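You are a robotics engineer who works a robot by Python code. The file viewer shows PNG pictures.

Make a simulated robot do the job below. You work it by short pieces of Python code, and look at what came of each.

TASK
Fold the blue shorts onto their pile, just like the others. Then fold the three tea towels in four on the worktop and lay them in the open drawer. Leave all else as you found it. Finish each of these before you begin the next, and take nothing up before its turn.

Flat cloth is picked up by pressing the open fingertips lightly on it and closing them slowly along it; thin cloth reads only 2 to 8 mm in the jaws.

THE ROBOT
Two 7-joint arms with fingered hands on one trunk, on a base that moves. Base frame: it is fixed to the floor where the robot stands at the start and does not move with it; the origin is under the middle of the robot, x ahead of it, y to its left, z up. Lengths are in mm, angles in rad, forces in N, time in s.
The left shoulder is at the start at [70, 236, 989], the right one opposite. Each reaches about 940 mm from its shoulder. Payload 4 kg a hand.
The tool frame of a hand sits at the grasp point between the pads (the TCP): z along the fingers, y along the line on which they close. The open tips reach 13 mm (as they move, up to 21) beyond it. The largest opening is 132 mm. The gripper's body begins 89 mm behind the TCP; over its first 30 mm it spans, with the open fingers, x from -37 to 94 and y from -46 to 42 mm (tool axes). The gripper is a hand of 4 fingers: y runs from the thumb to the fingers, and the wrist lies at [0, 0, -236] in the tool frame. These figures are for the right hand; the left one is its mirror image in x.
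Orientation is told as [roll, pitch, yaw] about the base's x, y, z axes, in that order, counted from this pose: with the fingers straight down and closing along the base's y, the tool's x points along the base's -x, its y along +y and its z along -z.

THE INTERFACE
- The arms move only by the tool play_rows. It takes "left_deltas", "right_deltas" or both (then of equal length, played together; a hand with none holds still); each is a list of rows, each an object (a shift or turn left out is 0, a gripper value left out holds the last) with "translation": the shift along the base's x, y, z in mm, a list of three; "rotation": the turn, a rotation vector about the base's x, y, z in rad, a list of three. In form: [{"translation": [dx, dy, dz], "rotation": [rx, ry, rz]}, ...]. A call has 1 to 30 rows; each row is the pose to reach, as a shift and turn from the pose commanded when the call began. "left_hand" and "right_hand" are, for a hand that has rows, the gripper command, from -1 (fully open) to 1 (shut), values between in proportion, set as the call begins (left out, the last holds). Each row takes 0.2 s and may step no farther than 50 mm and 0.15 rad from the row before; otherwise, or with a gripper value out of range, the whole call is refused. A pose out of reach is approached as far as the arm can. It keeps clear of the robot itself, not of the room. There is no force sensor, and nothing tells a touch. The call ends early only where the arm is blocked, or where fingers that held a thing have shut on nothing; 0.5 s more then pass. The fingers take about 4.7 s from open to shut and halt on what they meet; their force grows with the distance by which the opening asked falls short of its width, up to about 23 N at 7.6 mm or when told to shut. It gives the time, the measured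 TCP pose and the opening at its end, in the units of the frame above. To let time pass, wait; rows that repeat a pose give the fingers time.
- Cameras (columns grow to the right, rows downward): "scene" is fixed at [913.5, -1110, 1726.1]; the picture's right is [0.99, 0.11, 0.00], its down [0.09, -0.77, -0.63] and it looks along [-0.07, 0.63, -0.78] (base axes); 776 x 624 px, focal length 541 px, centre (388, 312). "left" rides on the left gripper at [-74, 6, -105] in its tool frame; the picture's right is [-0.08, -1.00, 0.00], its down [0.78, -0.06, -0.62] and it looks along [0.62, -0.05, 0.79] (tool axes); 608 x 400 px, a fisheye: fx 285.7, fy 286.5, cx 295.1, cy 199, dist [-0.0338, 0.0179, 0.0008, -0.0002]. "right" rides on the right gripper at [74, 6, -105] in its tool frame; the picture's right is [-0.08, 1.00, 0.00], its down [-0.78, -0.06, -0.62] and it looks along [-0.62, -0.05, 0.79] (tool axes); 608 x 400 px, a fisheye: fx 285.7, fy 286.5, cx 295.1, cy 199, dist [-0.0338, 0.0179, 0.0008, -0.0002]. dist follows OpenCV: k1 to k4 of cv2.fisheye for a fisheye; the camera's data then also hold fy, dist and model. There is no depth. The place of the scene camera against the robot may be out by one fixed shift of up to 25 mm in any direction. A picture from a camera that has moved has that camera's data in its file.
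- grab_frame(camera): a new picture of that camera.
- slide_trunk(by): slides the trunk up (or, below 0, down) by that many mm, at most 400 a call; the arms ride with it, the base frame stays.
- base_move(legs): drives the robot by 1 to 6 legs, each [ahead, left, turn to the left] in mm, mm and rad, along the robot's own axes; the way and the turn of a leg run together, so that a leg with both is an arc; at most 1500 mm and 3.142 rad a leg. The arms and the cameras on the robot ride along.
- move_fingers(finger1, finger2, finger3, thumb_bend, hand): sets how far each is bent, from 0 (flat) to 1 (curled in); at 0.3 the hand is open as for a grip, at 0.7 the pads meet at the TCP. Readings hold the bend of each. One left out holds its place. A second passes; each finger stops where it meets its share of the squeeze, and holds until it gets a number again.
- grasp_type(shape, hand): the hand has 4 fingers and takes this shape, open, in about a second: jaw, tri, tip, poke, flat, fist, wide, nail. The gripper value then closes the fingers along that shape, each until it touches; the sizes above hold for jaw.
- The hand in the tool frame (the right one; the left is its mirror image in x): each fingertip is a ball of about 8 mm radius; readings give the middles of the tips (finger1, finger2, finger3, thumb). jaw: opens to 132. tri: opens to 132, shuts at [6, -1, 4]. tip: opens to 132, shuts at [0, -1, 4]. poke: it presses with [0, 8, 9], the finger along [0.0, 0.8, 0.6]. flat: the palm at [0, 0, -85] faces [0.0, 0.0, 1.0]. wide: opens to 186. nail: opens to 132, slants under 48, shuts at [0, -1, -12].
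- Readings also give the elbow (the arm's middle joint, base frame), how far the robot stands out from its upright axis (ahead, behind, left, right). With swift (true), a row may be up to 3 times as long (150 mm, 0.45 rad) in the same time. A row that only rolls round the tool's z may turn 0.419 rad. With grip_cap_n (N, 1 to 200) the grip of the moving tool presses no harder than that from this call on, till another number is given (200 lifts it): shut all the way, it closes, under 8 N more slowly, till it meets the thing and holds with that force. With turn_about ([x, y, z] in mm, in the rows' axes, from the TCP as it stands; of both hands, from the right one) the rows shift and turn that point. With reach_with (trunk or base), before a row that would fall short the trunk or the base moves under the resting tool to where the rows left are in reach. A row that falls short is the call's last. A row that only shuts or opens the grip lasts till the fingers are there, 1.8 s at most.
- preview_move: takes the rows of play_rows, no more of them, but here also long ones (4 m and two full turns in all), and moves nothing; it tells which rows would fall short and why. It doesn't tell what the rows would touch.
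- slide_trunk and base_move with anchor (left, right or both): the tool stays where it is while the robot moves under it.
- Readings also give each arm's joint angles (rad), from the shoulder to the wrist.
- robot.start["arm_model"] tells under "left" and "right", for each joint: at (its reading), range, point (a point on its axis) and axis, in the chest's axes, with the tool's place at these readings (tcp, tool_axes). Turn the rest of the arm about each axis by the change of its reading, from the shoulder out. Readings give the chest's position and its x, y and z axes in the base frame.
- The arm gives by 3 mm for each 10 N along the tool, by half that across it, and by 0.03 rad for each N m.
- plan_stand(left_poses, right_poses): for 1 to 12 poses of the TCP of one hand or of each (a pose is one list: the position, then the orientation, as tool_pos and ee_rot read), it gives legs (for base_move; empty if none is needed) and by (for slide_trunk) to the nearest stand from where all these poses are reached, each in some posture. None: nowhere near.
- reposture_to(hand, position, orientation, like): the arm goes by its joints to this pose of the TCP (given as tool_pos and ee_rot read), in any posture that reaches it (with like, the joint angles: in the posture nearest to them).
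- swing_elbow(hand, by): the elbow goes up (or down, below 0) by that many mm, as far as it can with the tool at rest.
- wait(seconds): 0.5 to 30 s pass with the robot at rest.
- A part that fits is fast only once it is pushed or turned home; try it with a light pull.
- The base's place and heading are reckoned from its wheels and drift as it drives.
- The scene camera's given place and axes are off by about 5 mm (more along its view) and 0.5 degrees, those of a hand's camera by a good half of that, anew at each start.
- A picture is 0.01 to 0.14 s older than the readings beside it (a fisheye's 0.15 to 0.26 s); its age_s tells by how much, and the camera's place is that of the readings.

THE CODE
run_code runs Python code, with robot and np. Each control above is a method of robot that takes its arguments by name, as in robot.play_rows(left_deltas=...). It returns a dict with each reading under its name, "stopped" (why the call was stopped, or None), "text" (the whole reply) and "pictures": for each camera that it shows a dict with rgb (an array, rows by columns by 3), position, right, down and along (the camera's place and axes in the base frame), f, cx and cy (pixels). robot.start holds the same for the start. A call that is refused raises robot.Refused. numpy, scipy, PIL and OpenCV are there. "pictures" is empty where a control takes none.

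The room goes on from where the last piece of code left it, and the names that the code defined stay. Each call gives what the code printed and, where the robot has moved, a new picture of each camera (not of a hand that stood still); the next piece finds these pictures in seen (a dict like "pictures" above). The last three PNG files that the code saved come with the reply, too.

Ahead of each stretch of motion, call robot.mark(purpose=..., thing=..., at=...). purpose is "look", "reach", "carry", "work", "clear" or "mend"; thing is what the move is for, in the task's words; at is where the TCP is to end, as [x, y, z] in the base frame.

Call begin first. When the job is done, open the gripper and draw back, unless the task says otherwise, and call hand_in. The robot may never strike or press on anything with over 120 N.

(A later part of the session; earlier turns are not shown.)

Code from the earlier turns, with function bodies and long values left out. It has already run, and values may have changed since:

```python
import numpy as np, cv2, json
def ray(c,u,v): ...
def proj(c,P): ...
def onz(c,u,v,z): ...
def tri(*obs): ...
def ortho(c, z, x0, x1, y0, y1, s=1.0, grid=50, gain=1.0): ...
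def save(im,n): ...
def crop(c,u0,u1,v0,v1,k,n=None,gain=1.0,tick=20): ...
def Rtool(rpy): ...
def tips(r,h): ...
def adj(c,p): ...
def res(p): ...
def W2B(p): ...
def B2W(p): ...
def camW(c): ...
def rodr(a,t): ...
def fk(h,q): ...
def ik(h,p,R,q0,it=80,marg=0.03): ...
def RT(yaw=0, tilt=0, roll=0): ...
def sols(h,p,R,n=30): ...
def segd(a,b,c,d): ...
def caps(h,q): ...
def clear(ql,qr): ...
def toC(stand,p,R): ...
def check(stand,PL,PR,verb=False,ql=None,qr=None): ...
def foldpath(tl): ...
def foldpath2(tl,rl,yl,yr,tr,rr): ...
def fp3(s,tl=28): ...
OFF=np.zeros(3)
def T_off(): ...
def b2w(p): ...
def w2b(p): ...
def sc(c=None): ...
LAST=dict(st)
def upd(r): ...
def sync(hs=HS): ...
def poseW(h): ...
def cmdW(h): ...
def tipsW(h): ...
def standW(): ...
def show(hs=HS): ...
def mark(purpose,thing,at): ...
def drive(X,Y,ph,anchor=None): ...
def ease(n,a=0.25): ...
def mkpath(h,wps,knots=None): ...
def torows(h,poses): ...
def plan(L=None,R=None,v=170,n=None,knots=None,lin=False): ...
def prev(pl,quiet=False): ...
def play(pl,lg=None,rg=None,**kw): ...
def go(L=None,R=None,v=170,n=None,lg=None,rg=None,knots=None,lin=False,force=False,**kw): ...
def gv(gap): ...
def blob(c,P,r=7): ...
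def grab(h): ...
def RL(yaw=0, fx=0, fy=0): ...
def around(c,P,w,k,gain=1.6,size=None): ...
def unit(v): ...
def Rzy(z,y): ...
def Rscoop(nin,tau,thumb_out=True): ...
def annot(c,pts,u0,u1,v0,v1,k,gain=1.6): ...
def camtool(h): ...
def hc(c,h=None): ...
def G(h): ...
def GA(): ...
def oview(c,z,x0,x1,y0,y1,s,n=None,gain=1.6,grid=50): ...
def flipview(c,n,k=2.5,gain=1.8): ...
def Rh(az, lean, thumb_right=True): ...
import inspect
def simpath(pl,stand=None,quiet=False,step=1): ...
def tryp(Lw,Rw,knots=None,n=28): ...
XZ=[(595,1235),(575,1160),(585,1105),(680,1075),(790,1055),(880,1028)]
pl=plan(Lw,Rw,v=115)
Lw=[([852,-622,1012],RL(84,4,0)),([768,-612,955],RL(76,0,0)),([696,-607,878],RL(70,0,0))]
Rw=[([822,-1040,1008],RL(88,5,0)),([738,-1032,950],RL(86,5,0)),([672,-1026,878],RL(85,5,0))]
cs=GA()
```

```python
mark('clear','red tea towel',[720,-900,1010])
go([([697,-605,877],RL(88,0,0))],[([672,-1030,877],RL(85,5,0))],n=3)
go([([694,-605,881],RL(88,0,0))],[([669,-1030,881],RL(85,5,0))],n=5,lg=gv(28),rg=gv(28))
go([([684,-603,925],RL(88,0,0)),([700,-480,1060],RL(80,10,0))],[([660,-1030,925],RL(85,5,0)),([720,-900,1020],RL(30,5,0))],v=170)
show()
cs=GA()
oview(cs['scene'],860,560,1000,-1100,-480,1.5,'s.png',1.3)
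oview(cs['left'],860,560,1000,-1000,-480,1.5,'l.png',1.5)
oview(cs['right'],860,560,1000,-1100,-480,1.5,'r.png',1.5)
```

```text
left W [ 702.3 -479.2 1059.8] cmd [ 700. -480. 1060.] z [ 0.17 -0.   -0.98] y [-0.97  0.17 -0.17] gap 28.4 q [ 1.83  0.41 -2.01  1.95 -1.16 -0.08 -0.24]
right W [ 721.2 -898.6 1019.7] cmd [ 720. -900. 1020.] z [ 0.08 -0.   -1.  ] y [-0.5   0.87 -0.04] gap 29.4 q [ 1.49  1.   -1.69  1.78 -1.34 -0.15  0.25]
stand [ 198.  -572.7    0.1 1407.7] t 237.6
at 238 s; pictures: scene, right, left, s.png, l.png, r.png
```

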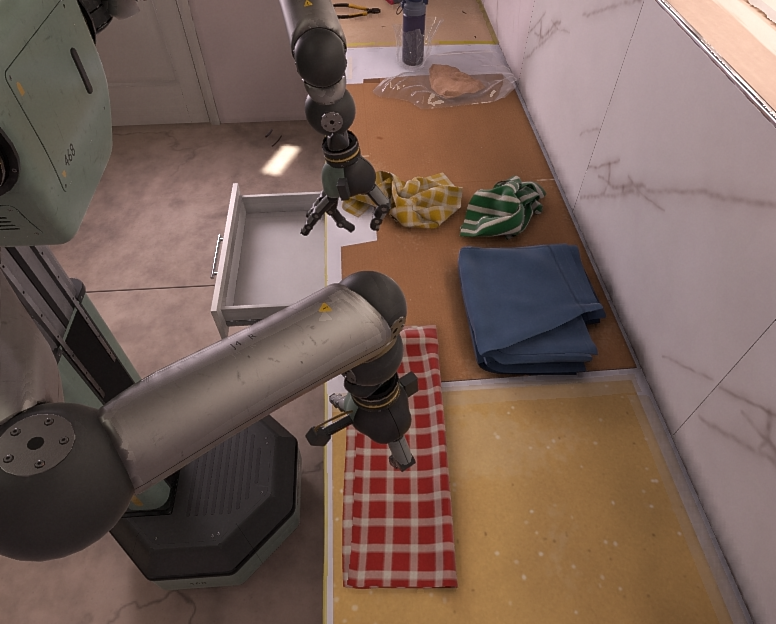

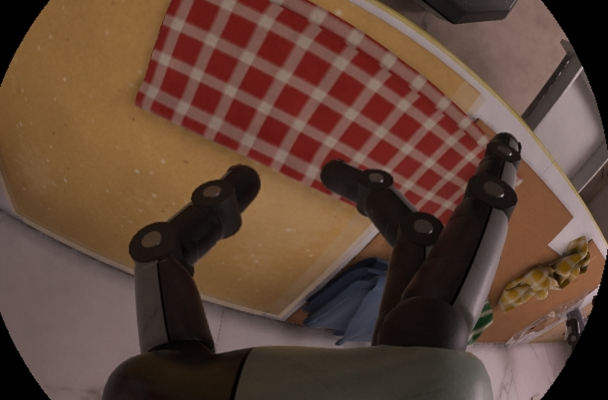

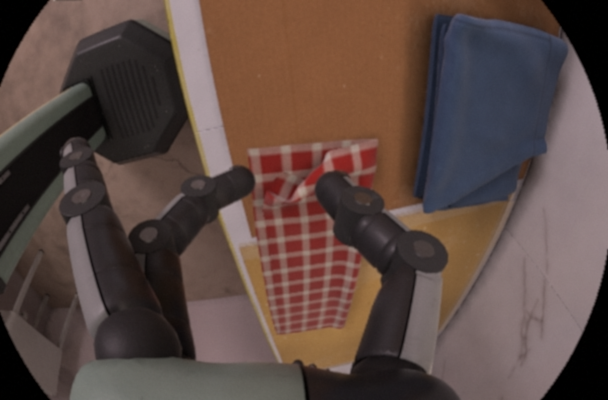

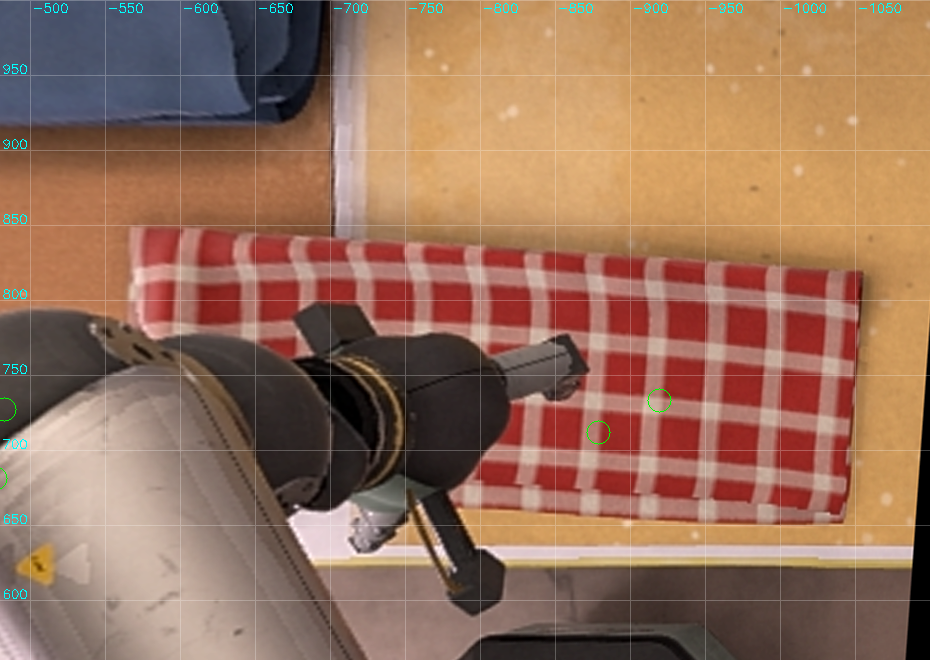

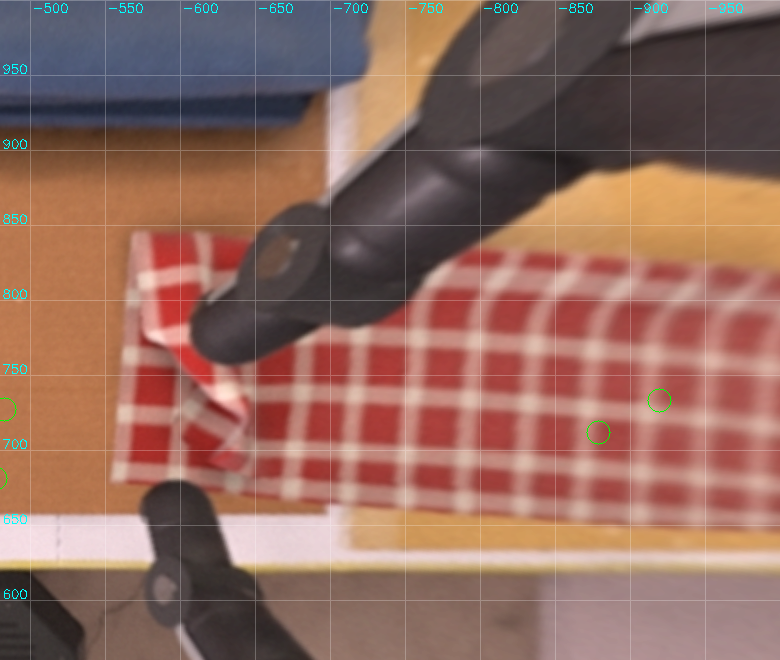

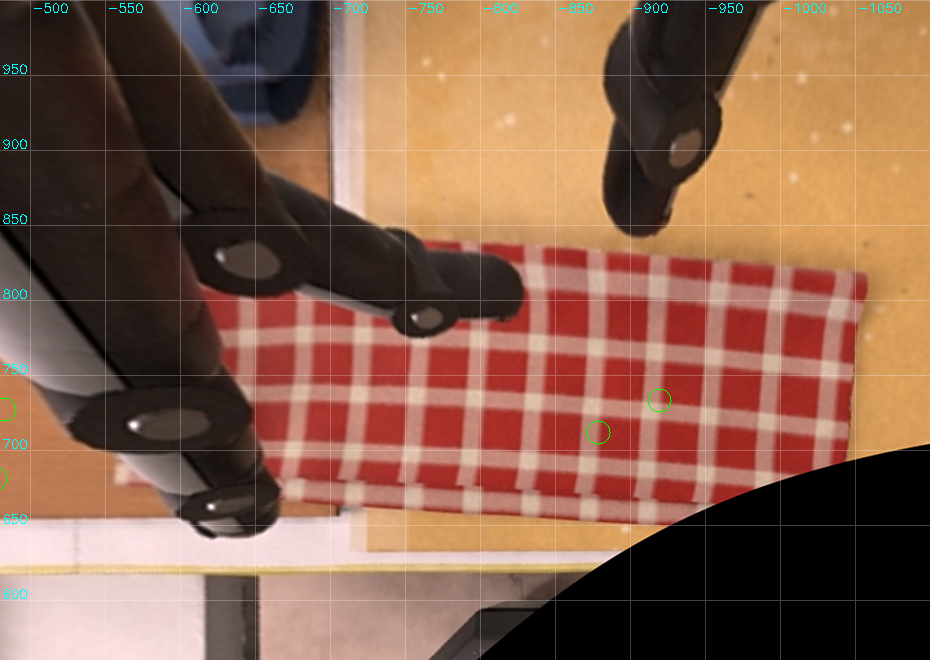

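```python
crop(cs['left'],235,395,125,235,7,'l.png',1.6)
crop(cs['right'],440,540,100,220,7,'r.png',1.8)
```

```text
at 238 s; pictures: l.png, r.png
```

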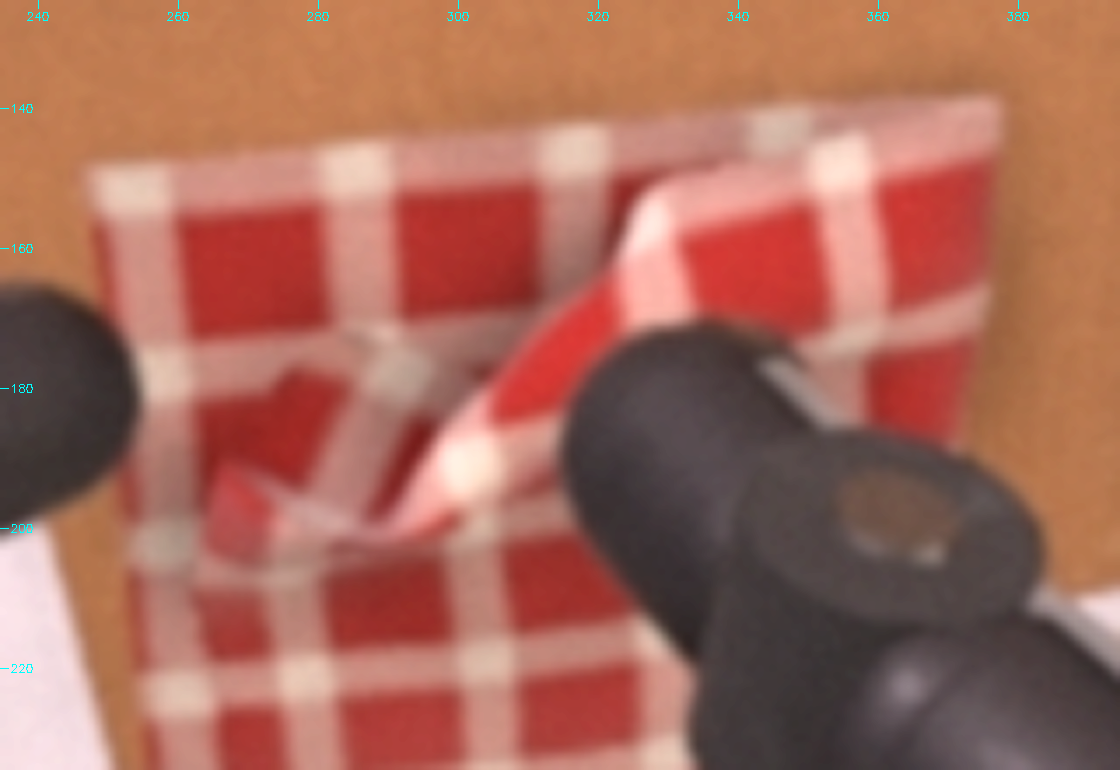

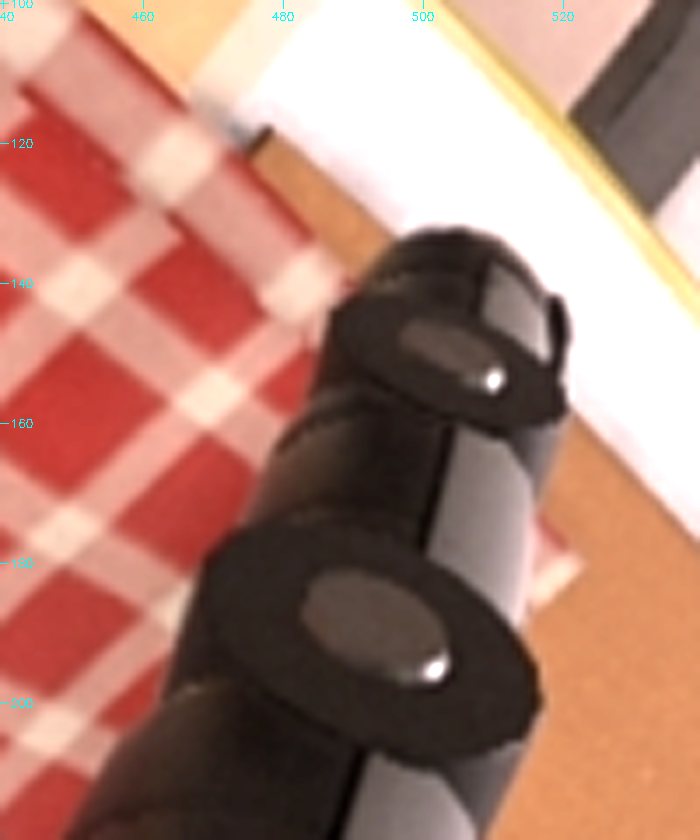

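```python
mark('reach','red tea towel: middle of the strip',[751,-805,890])
upd(robot.grasp_type(shape='jaw',hand='right'));sync(['right'])
go(R=[([745,-820,950],RT(0)),([751,-804,892],RT(-3.5))],n=13,rg=gv(44))
show(['right']);print(tipsW('right').round(1))
cs=GA()
oview(cs['scene'],860,560,1000,-1100,-480,1.5,'s.png',1.3)
oview(cs['left'],860,560,1000,-1100,-480,1.5,'l.png',1.5)
```

```text
right W [ 751.3 -804.1  892.6] cmd [ 751. -804.  892.] z [ 0.  0. -1.] y [0.06 1.   0.  ] gap 43.5 q [ 1.31  0.61 -1.8   1.38 -1.15 -0.14  0.83]
stand [ 198.  -572.7    0.1 1410. ] t 242.1
[[ 729.8 -773.   888.1]
 [ 752.8 -773.9  887.5]
 [ 777.  -775.8  887.3]
 [ 749.7 -835.1  889.5]]
at 242 s; pictures: scene, right, s.png, l.png
```

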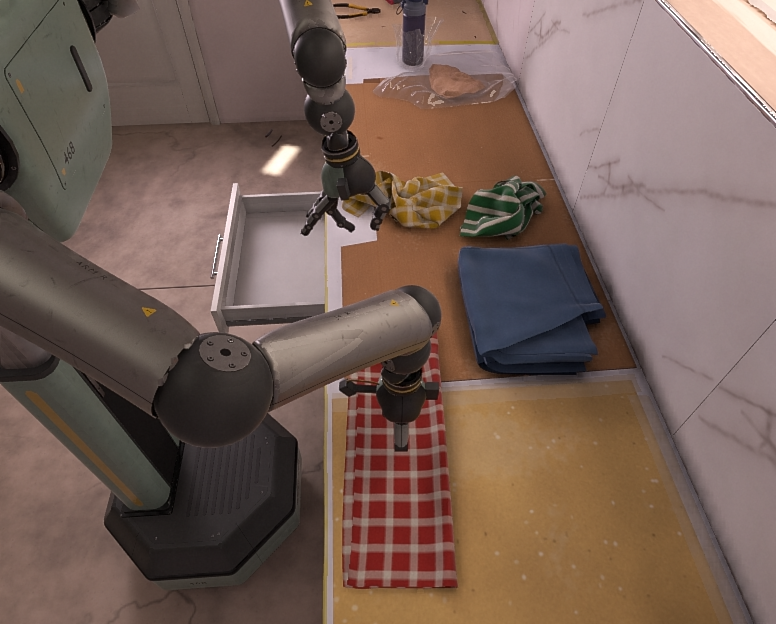

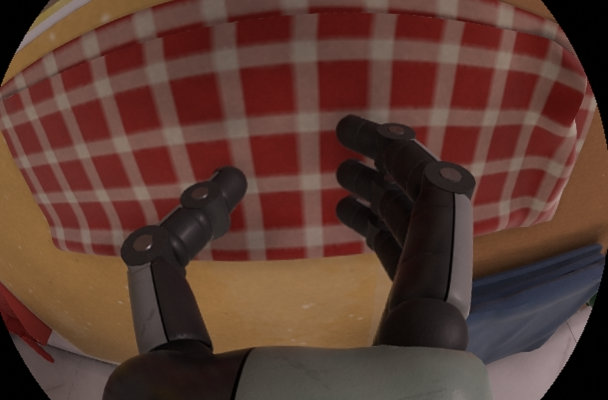

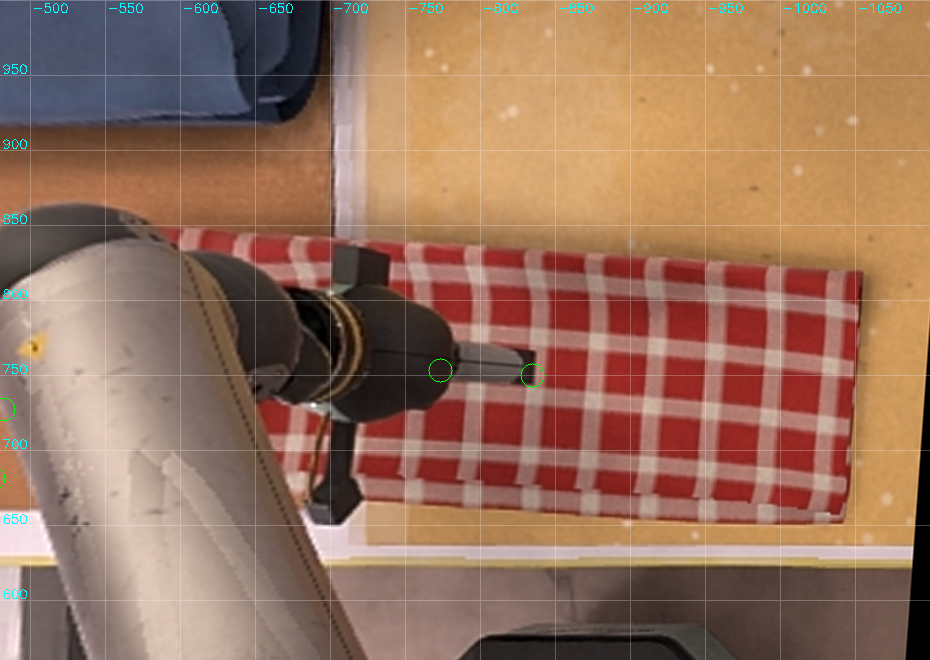

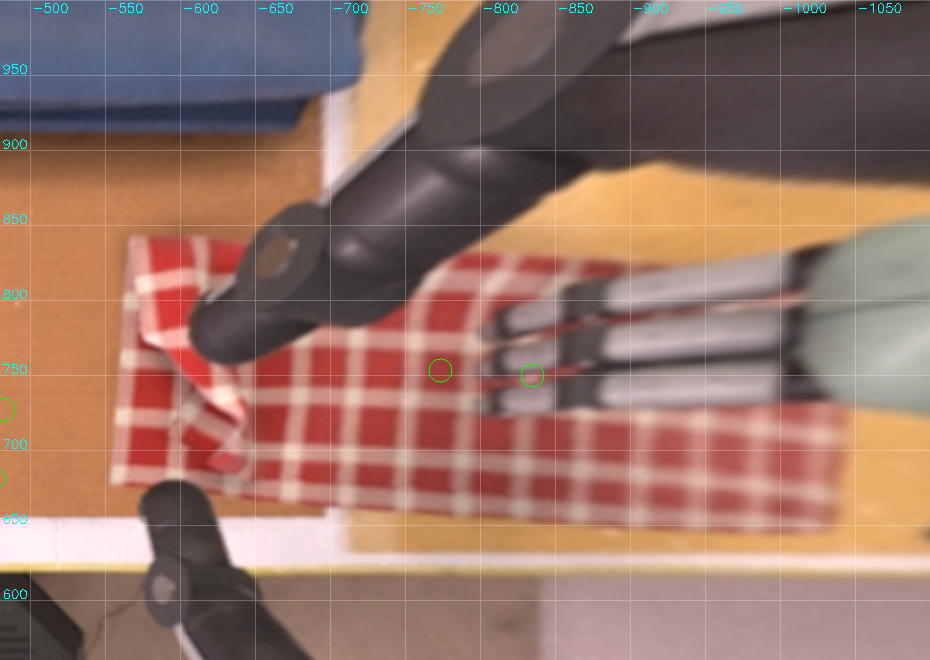

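```python
for u,v in[(306,60),(308,128),(308,184),(308,230)]: print(onz(cs['right'],u,v,860).round(1))
tgt=np.array([751,-803.5,866.5])
mark('work','red tea towel: pinch the middle',tgt)
go(R=[tgt],n=3)
go(R=[tgt],n=8,rg=1)
show(['right']);print(tipsW('right').round(1))
c=G('right');crop(c,100,500,0,300,2,'r.png',1.5)
```

```text
[ 701.  -789.7  860. ]
[ 738.8 -793.3  860. ]
[ 775.9 -797.6  860. ]
[ 814.9 -802.   860. ]
right W [ 752.3 -803.6  869.8] cmd [ 751.  -803.5  866.5] z [ 0.  0. -1.] y [0.06 1.   0.  ] gap 0.0 q [ 1.27  0.59 -1.81  1.32 -1.11 -0.15  0.8 ]
stand [ 198.  -572.7    0.1 1410.1] t 247.5
[[ 728.7 -806.9  868.1]
 [ 752.8 -792.2  864.7]
 [ 775.1 -808.9  868.9]
 [ 752.1 -809.9  867.9]]
at 248 s; pictures: scene, right, r.png
```

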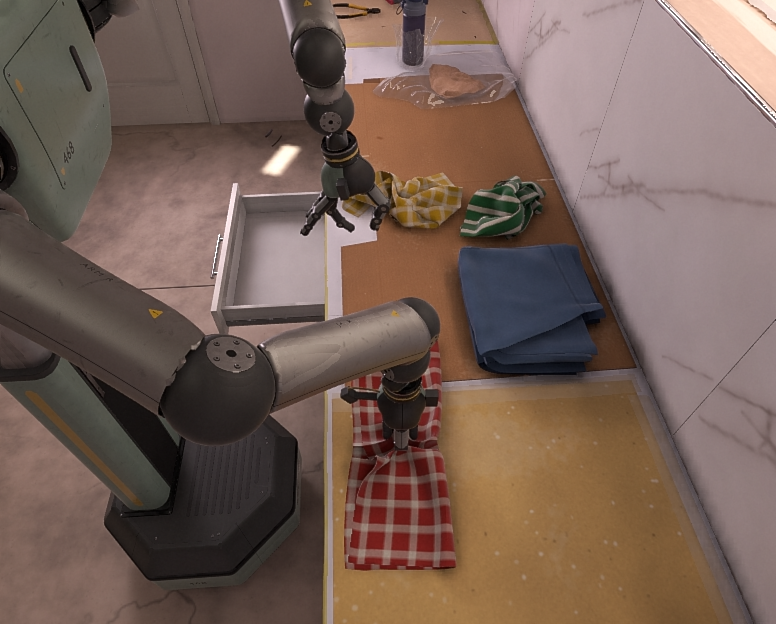

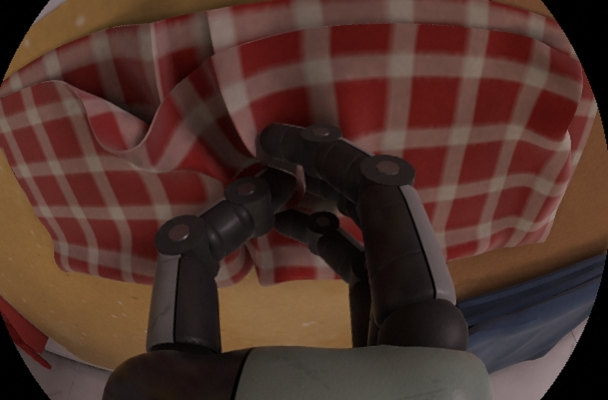

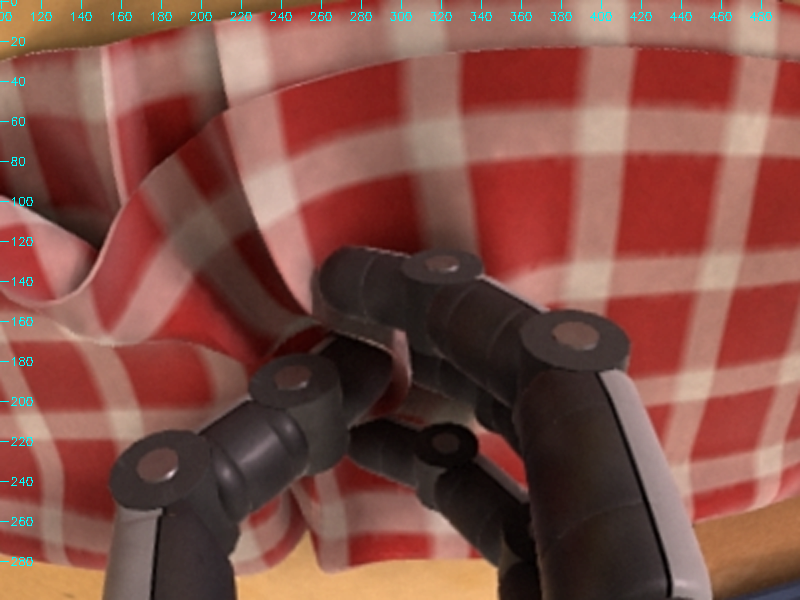

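```python
print(LAST['right_bend'])
mark('work','red tea towel: second fold',[751,-850,1135])
go(R=[([751,-804,960],RT(-3.5)),([751,-815,1080],RL(-2,3,0)),([751,-855,1140],RL(0,5,0))],v=120)
show(['right']);print(tipsW('right').round(1),LAST['right_bend'])
cs=GA()
crop(cs['right'],100,500,0,300,2,'r.png',1.5)
crop(cs['left'],150,450,150,400,3,'l.png',1.5)
```

```text
[0.75, 0.68, 0.76, 0.72]
right W [ 750.8 -855.  1140.1] cmd [ 751. -855. 1140.] z [ 0.09 -0.   -1.  ] y [ 0.  1. -0.] gap 0.0 q [ 2.02  0.81 -2.07  1.8  -1.29  0.18  0.96]
stand [ 198.  -572.7    0.1 1409.1] t 251.5
[[ 727.6 -860.5 1137.3]
 [ 752.3 -842.1 1135.3]
 [ 773.9 -861.7 1142.6]
 [ 750.7 -858.9 1137.7]] [0.76, 0.67, 0.77, 0.72]
at 253 s; pictures: scene, right, r.png, l.png
```

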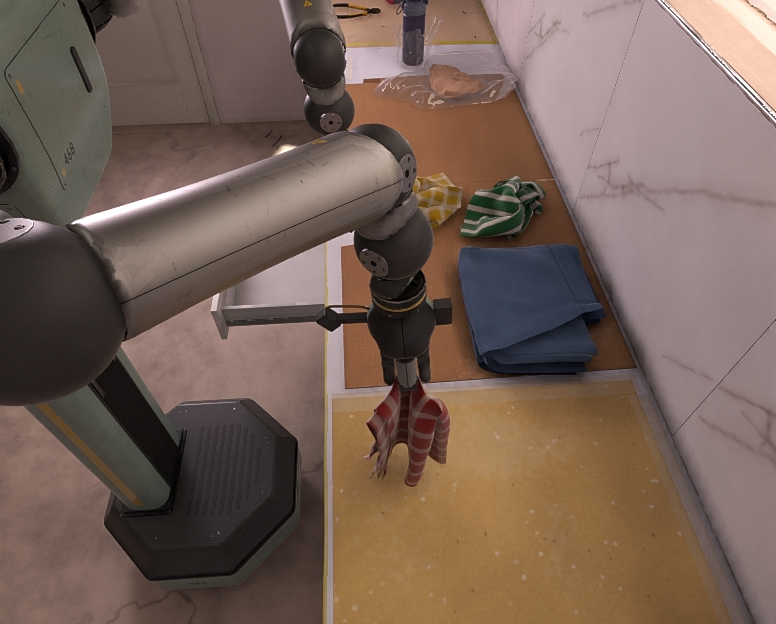

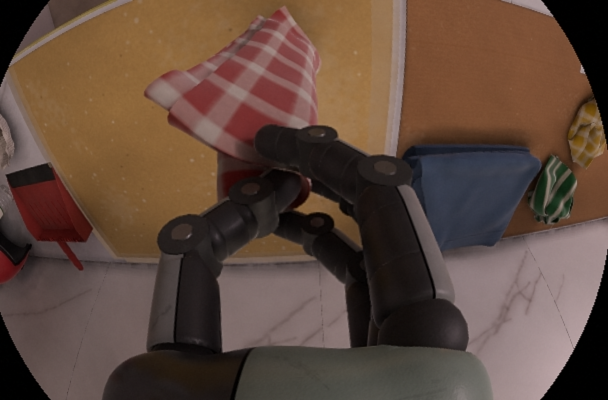

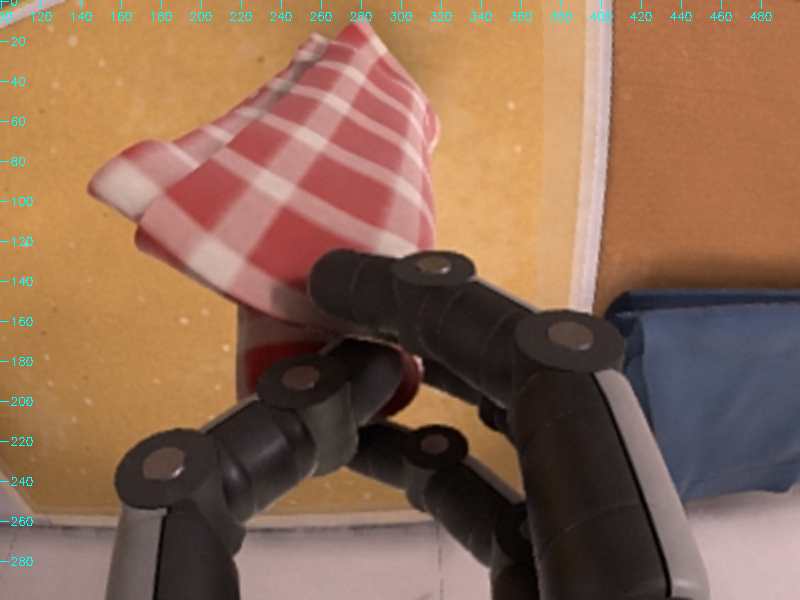

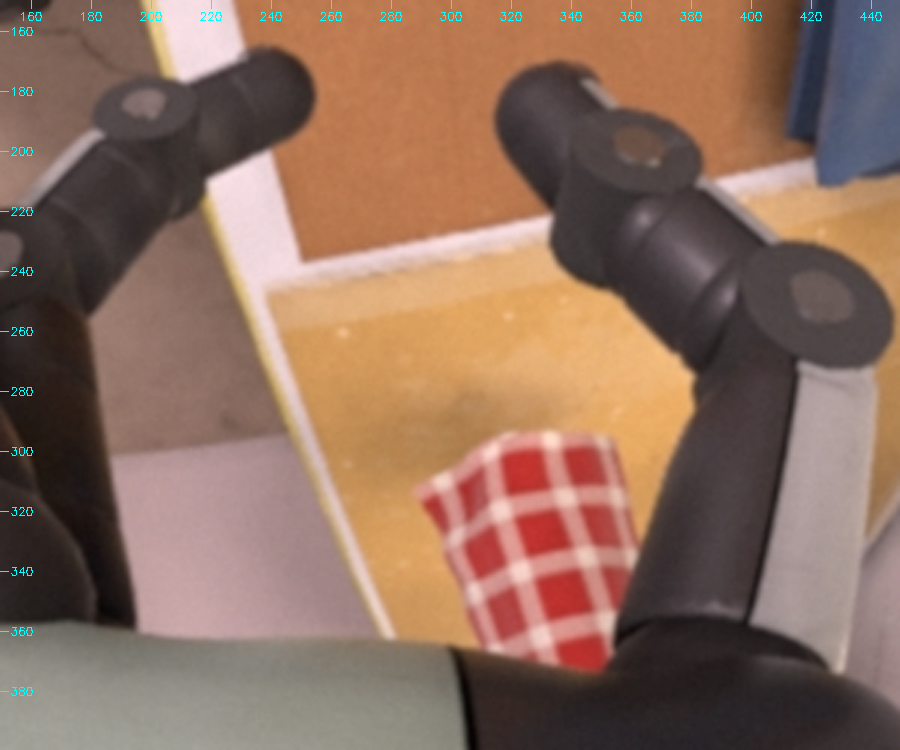

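```python
upd(robot.move_fingers(finger1=0.63,finger3=0.63,hand='right'))
show(['right']);print(tipsW('right').round(1),LAST['right_bend'])
cs=GA()
crop(cs['right'],100,500,0,300,2,'r.png',1.5)
crop(cs['scene'],330,490,350,520,5,'s.png',1.3)
crop(cs['left'],200,450,250,400,3,'l.png',1.5)
```

```text
right W [ 751.3 -854.8 1139.9] cmd [ 751. -855. 1140.] z [ 0.09 -0.   -1.  ] y [ 0.  1. -0.] gap 17.0 q [ 2.02  0.81 -2.07  1.8  -1.29  0.18  0.96]
stand [ 198.  -572.7    0.1 1409.1] t 256.0
[[ 728.4 -835.3 1132.2]
 [ 751.8 -840.4 1134.2]
 [ 774.7 -835.6 1136.8]
 [ 752.2 -858.2 1139.3]] [0.64, 0.66, 0.64, 0.72]
at 258 s; pictures: scene, right, r.png, s.png, l.png
```

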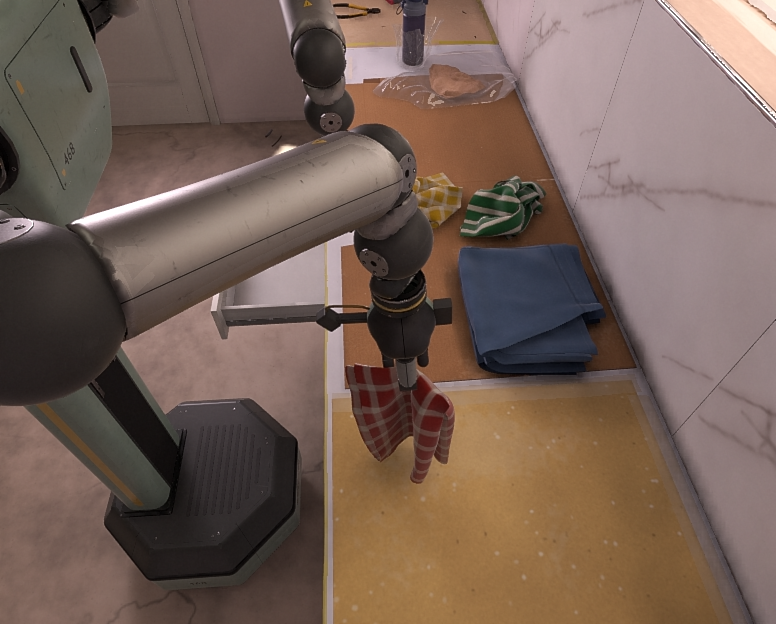

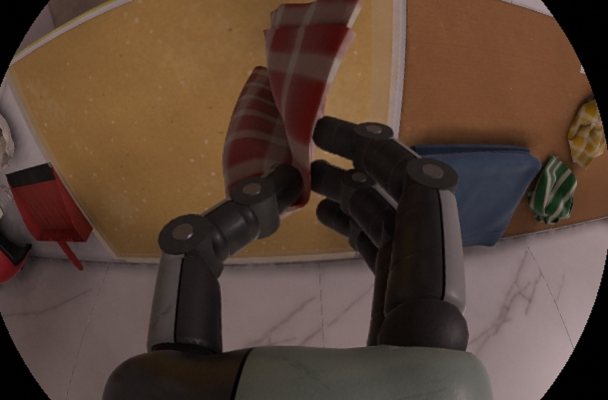

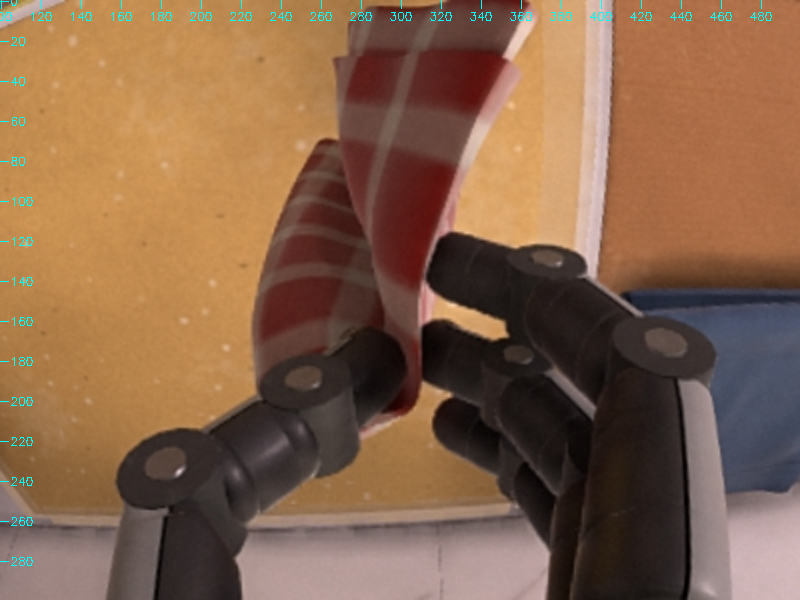

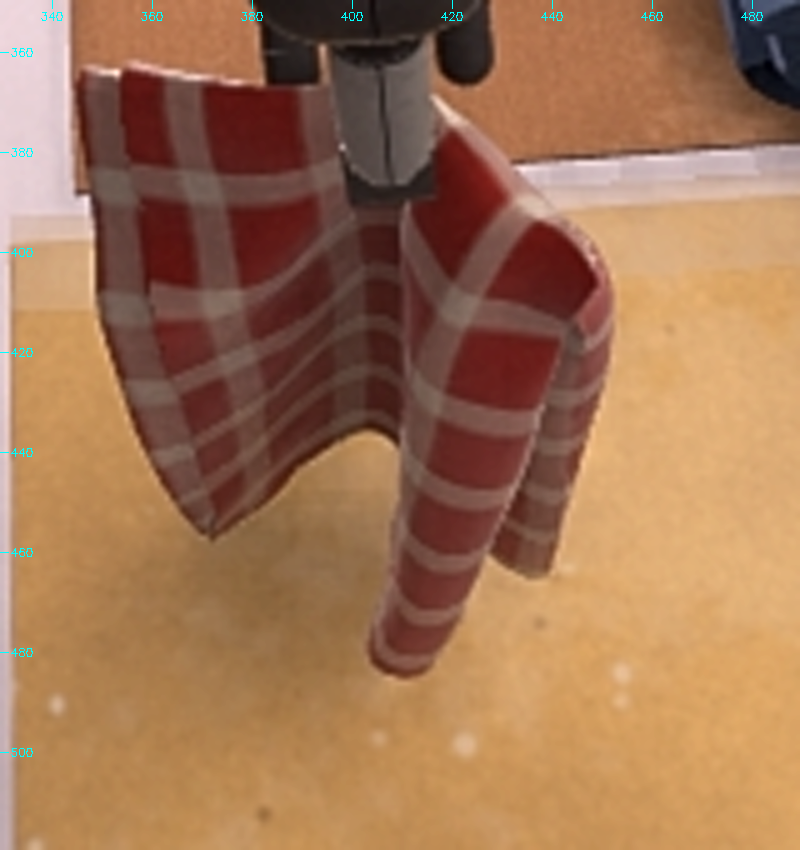

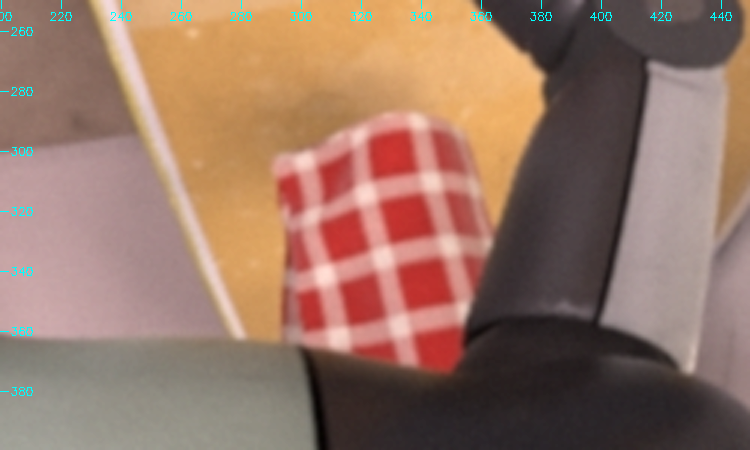

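```python
Rw=[([751,-818,1108],RL(0,5,0)),([751,-745,1075],RL(0,3,-5)),([751,-650,1000],RL(0,0,-12)),([751,-578,918],RL(0,0,-17)),([751,-548,882],RL(0,0,-18))]
Lw=[([720,-250,1110],RL(80,10,0)),([730,-130,1110],RL(85,10,0))]
pl=plan(None,Rw,v=95);n=len(pl['right'])
pL=plan(Lw,None,n=18)['left'];pl['left']=pL+[pL[-1]]*(n-len(pL))
if prev(pl):
    mark('work','red tea towel: lay down folded in four',[751,-548,882])
    play(pl)
    show()
    cs=GA()
    oview(cs['scene'],862,560,1000,-950,-400,1.5,'s.png',1.3)
    crop(cs['right'],0,450,0,350,2,'r.png',1.5)
    crop(cs['left'],0,608,0,400,2,'l.png',1.5)
```

```text
n 25 right hand would fall short: row 23, 24, 25 (row 23: joint 2 at its end (1 is at the shoulder); short by 4.0 mm and 0.0 rad; no clear posture reaches the last pose from here; it does with the base 71.0 mm ahead and 71.0 to the left; it does with the tool turned by [0.524, 0.087, 0.0] rad about the base axes; with reach_with the robot looks for a place from which the rows are in reach)
at 259 s; pictures: scene
```

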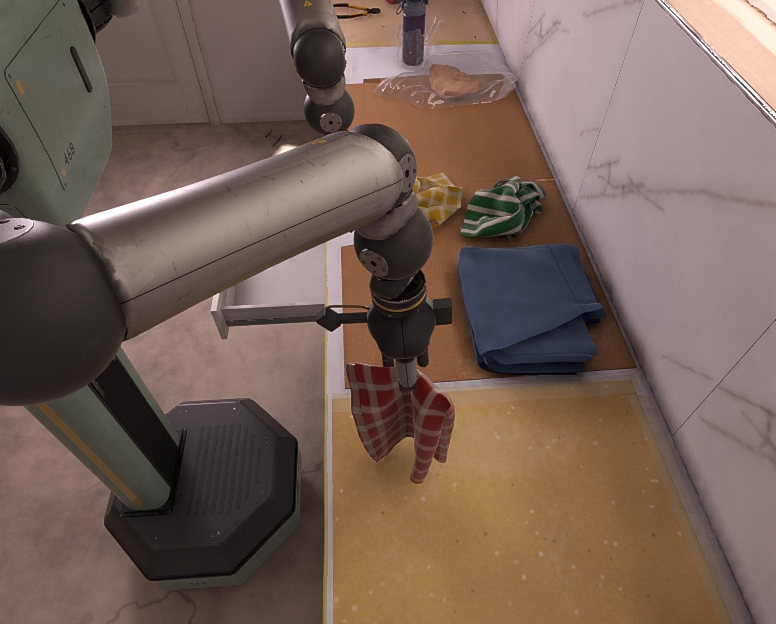

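```python
Rw=[([751,-846,1110],RL(0,5,0)),([751,-775,1075],RL(0,4,-3)),([751,-682,1000],RL(0,3,-8)),([751,-610,918],RL(0,2,-11)),([751,-580,881],RL(0,2,-12))]
pl=plan(None,Rw,v=95);n=len(pl['right'])
pL=plan(Lw,None,n=18)['left'];pl['left']=pL+[pL[-1]]*(n-len(pL))
if prev(pl):
    mark('work','red tea towel: lay down folded in four',[751,-580,881])
    play(pl)
    show()
    cs=GA()
    oview(cs['scene'],862,560,1000,-950,-400,1.5,'s.png',1.3)
    crop(cs['right'],0,450,0,350,2,'r.png',1.5)
    crop(cs['left'],0,608,0,400,2,'l.png',1.5)
```

```text
n 24 every row is in reach
left W [ 730.9 -128.3 1109.6] cmd [ 730. -130. 1110.] z [ 0.17 -0.   -0.98] y [-0.98  0.08 -0.17] gap 28.4 q [ 2.09  1.17 -2.22  1.78 -1.22  0.06 -1.08]
right W [ 751.  -580.   881.3] cmd [ 751. -580.  881.] z [ 0.04 -0.21 -0.98] y [-0.    0.98 -0.21] gap 17.0 q [ 1.41 -0.18 -2.2   0.96 -1.16  0.09  1.22]
stand [ 198.  -572.7    0.1 1409.3] t 265.3
at 265 s; pictures: scene, right, left, s.png, r.png, l.png
```

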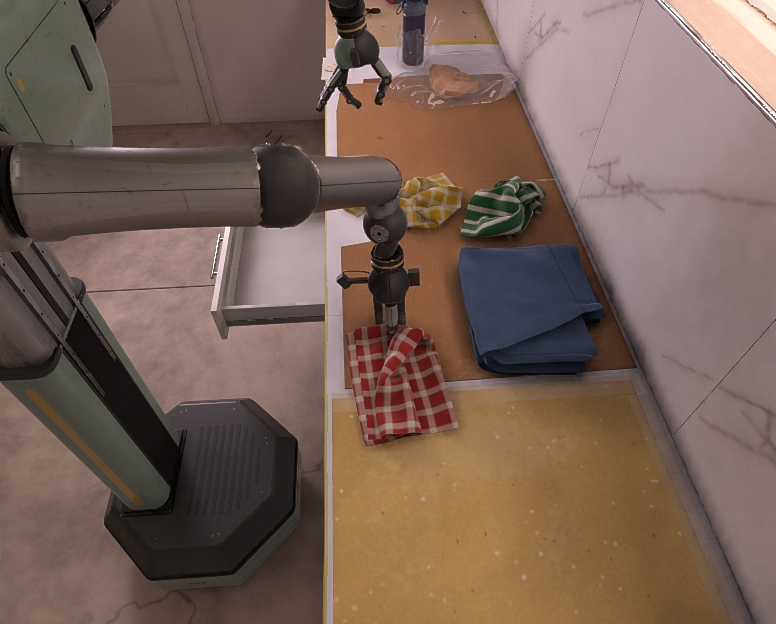

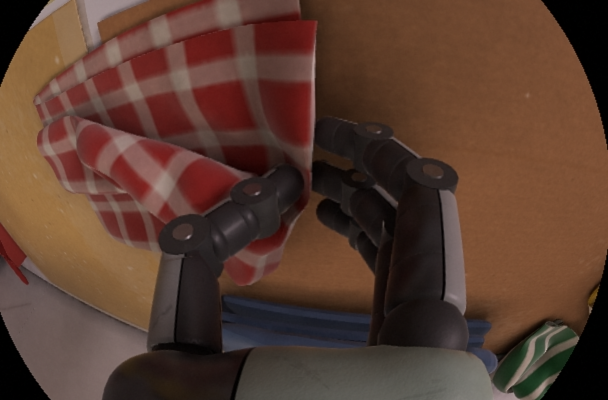

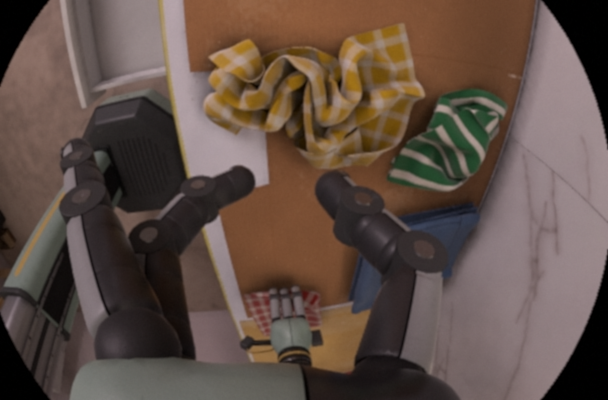

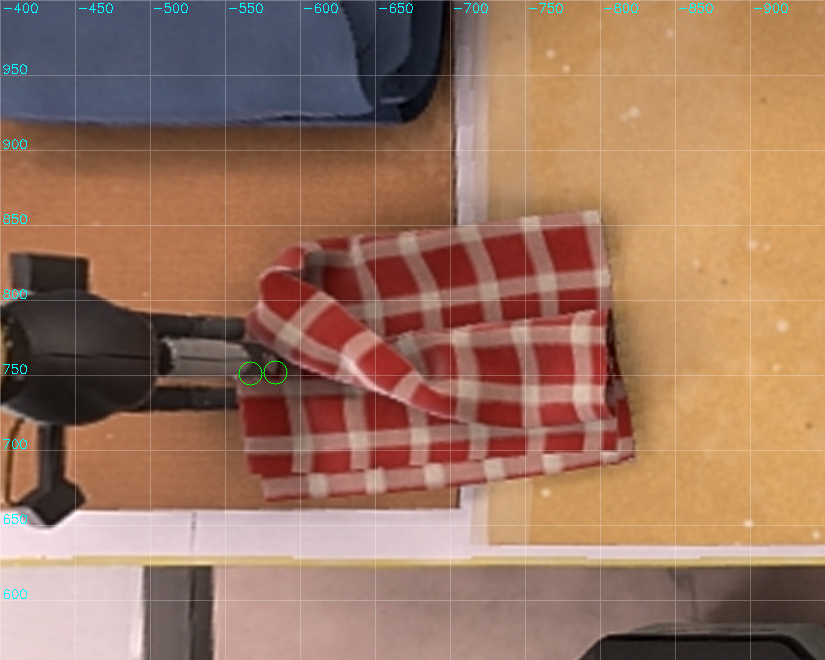

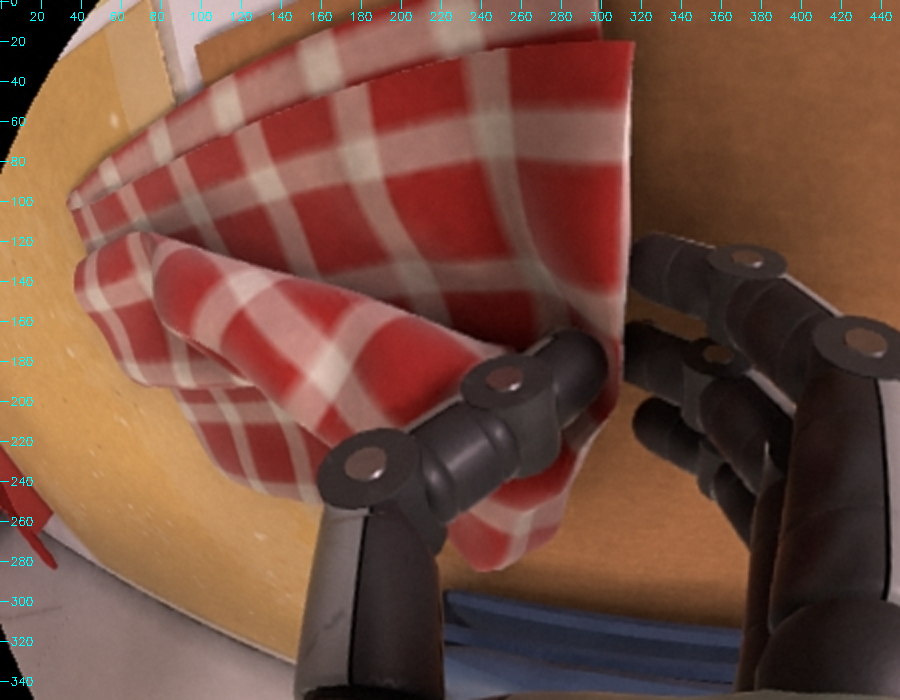

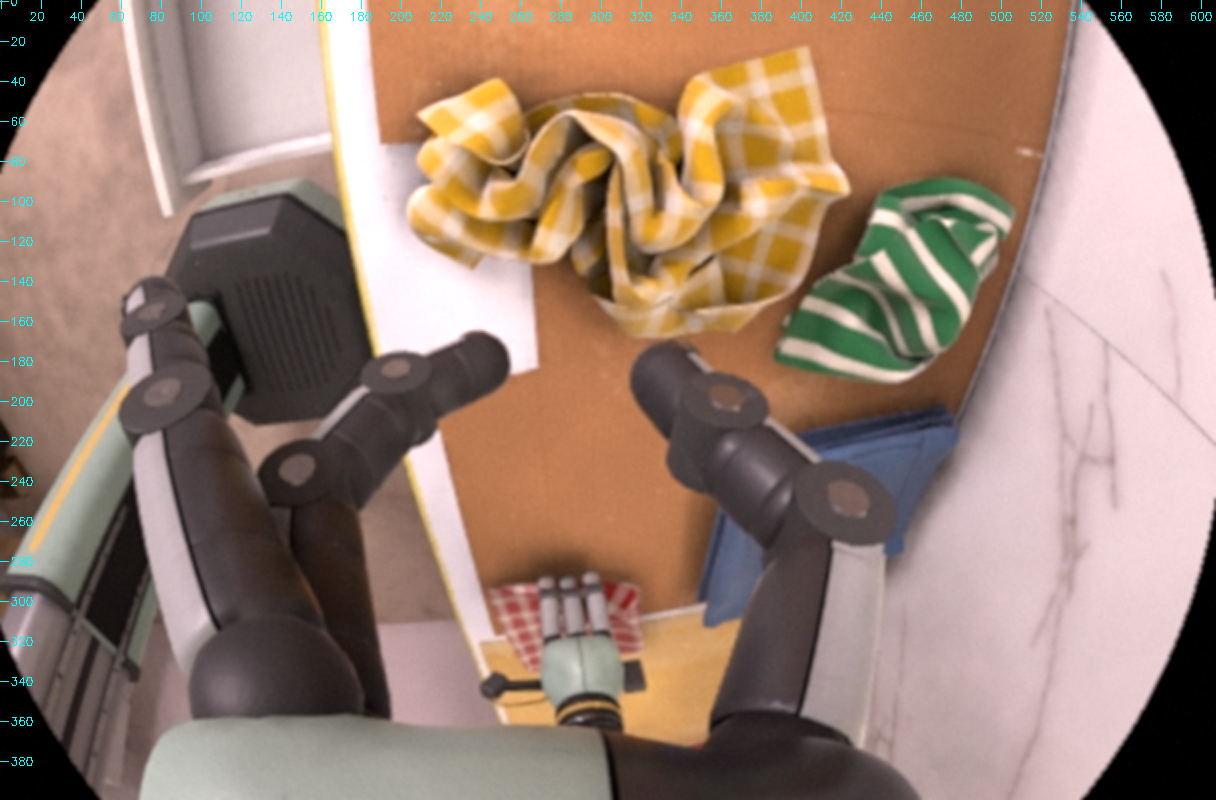

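```python
mark('clear','red tea towel',[751,-580,930])
go(R=[([751,-580,884],RL(0,2,-12))],n=4,rg=gv(26))
mark('mend','red tea towel: pleat in top layer',[780,-775,965])
go(R=[([748,-578,935],RL(0,2,-8)),([765,-690,975],RL(45,2,0)),([778,-775,965],RL(92,0,0))],v=170,rg=gv(36))
show(['right'])
cs=GA()
oview(cs['scene'],862,560,1000,-950,-400,1.5,'s.png',1.3)
crop(cs['right'],100,500,0,350,2,'r.png',1.5)
```

```text
right W [ 777.8 -775.6  966. ] cmd [ 778. -775.  965.] z [-0.  0. -1.] y [-1.   -0.04  0.  ] gap 35.4 q [ 1.7   0.46 -2.24  1.47 -0.96  0.18 -0.58]
stand [ 198.  -572.7    0.1 1408.9] t 271.1
at 271 s; pictures: scene, right, s.png, r.png
```

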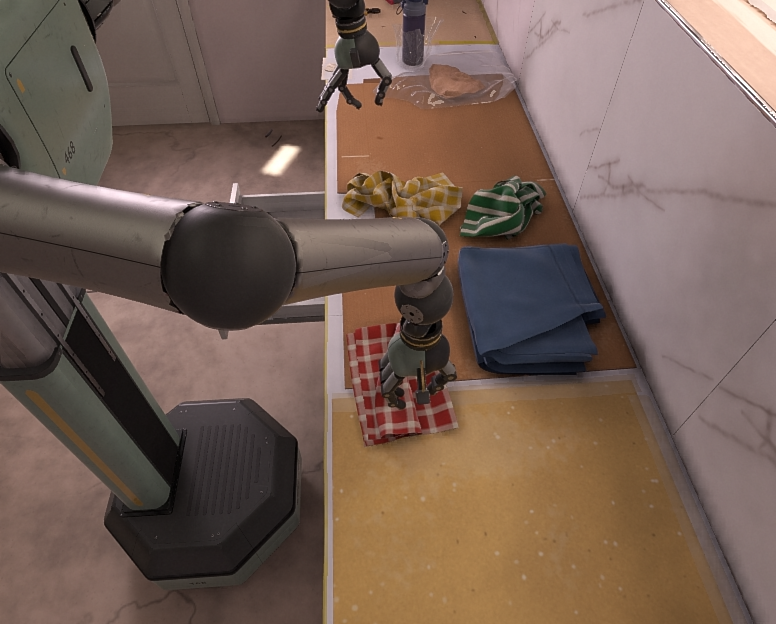

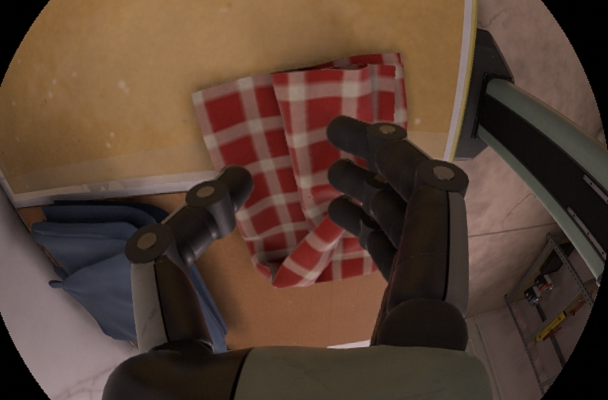

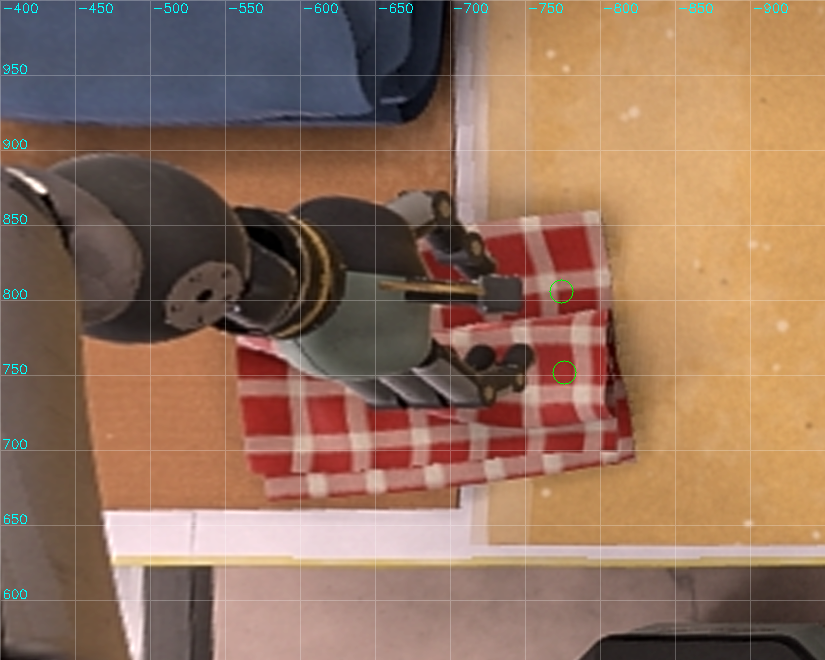

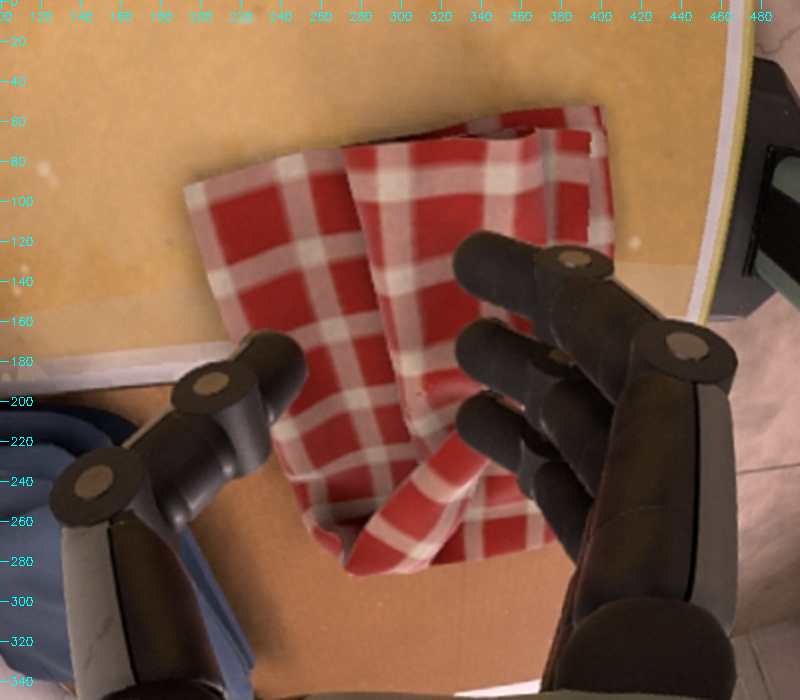

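```python
crop(cs['scene'],350,470,400,455,10,'s.png',1.4,10)
crop(cs['right'],180,420,40,180,5,'r.png',1.7,10)
oview(cs['right'],866,640,900,-850,-520,3,'o.png',1.6)
```

```text
at 271 s; pictures: s.png, r.png, o.png
```

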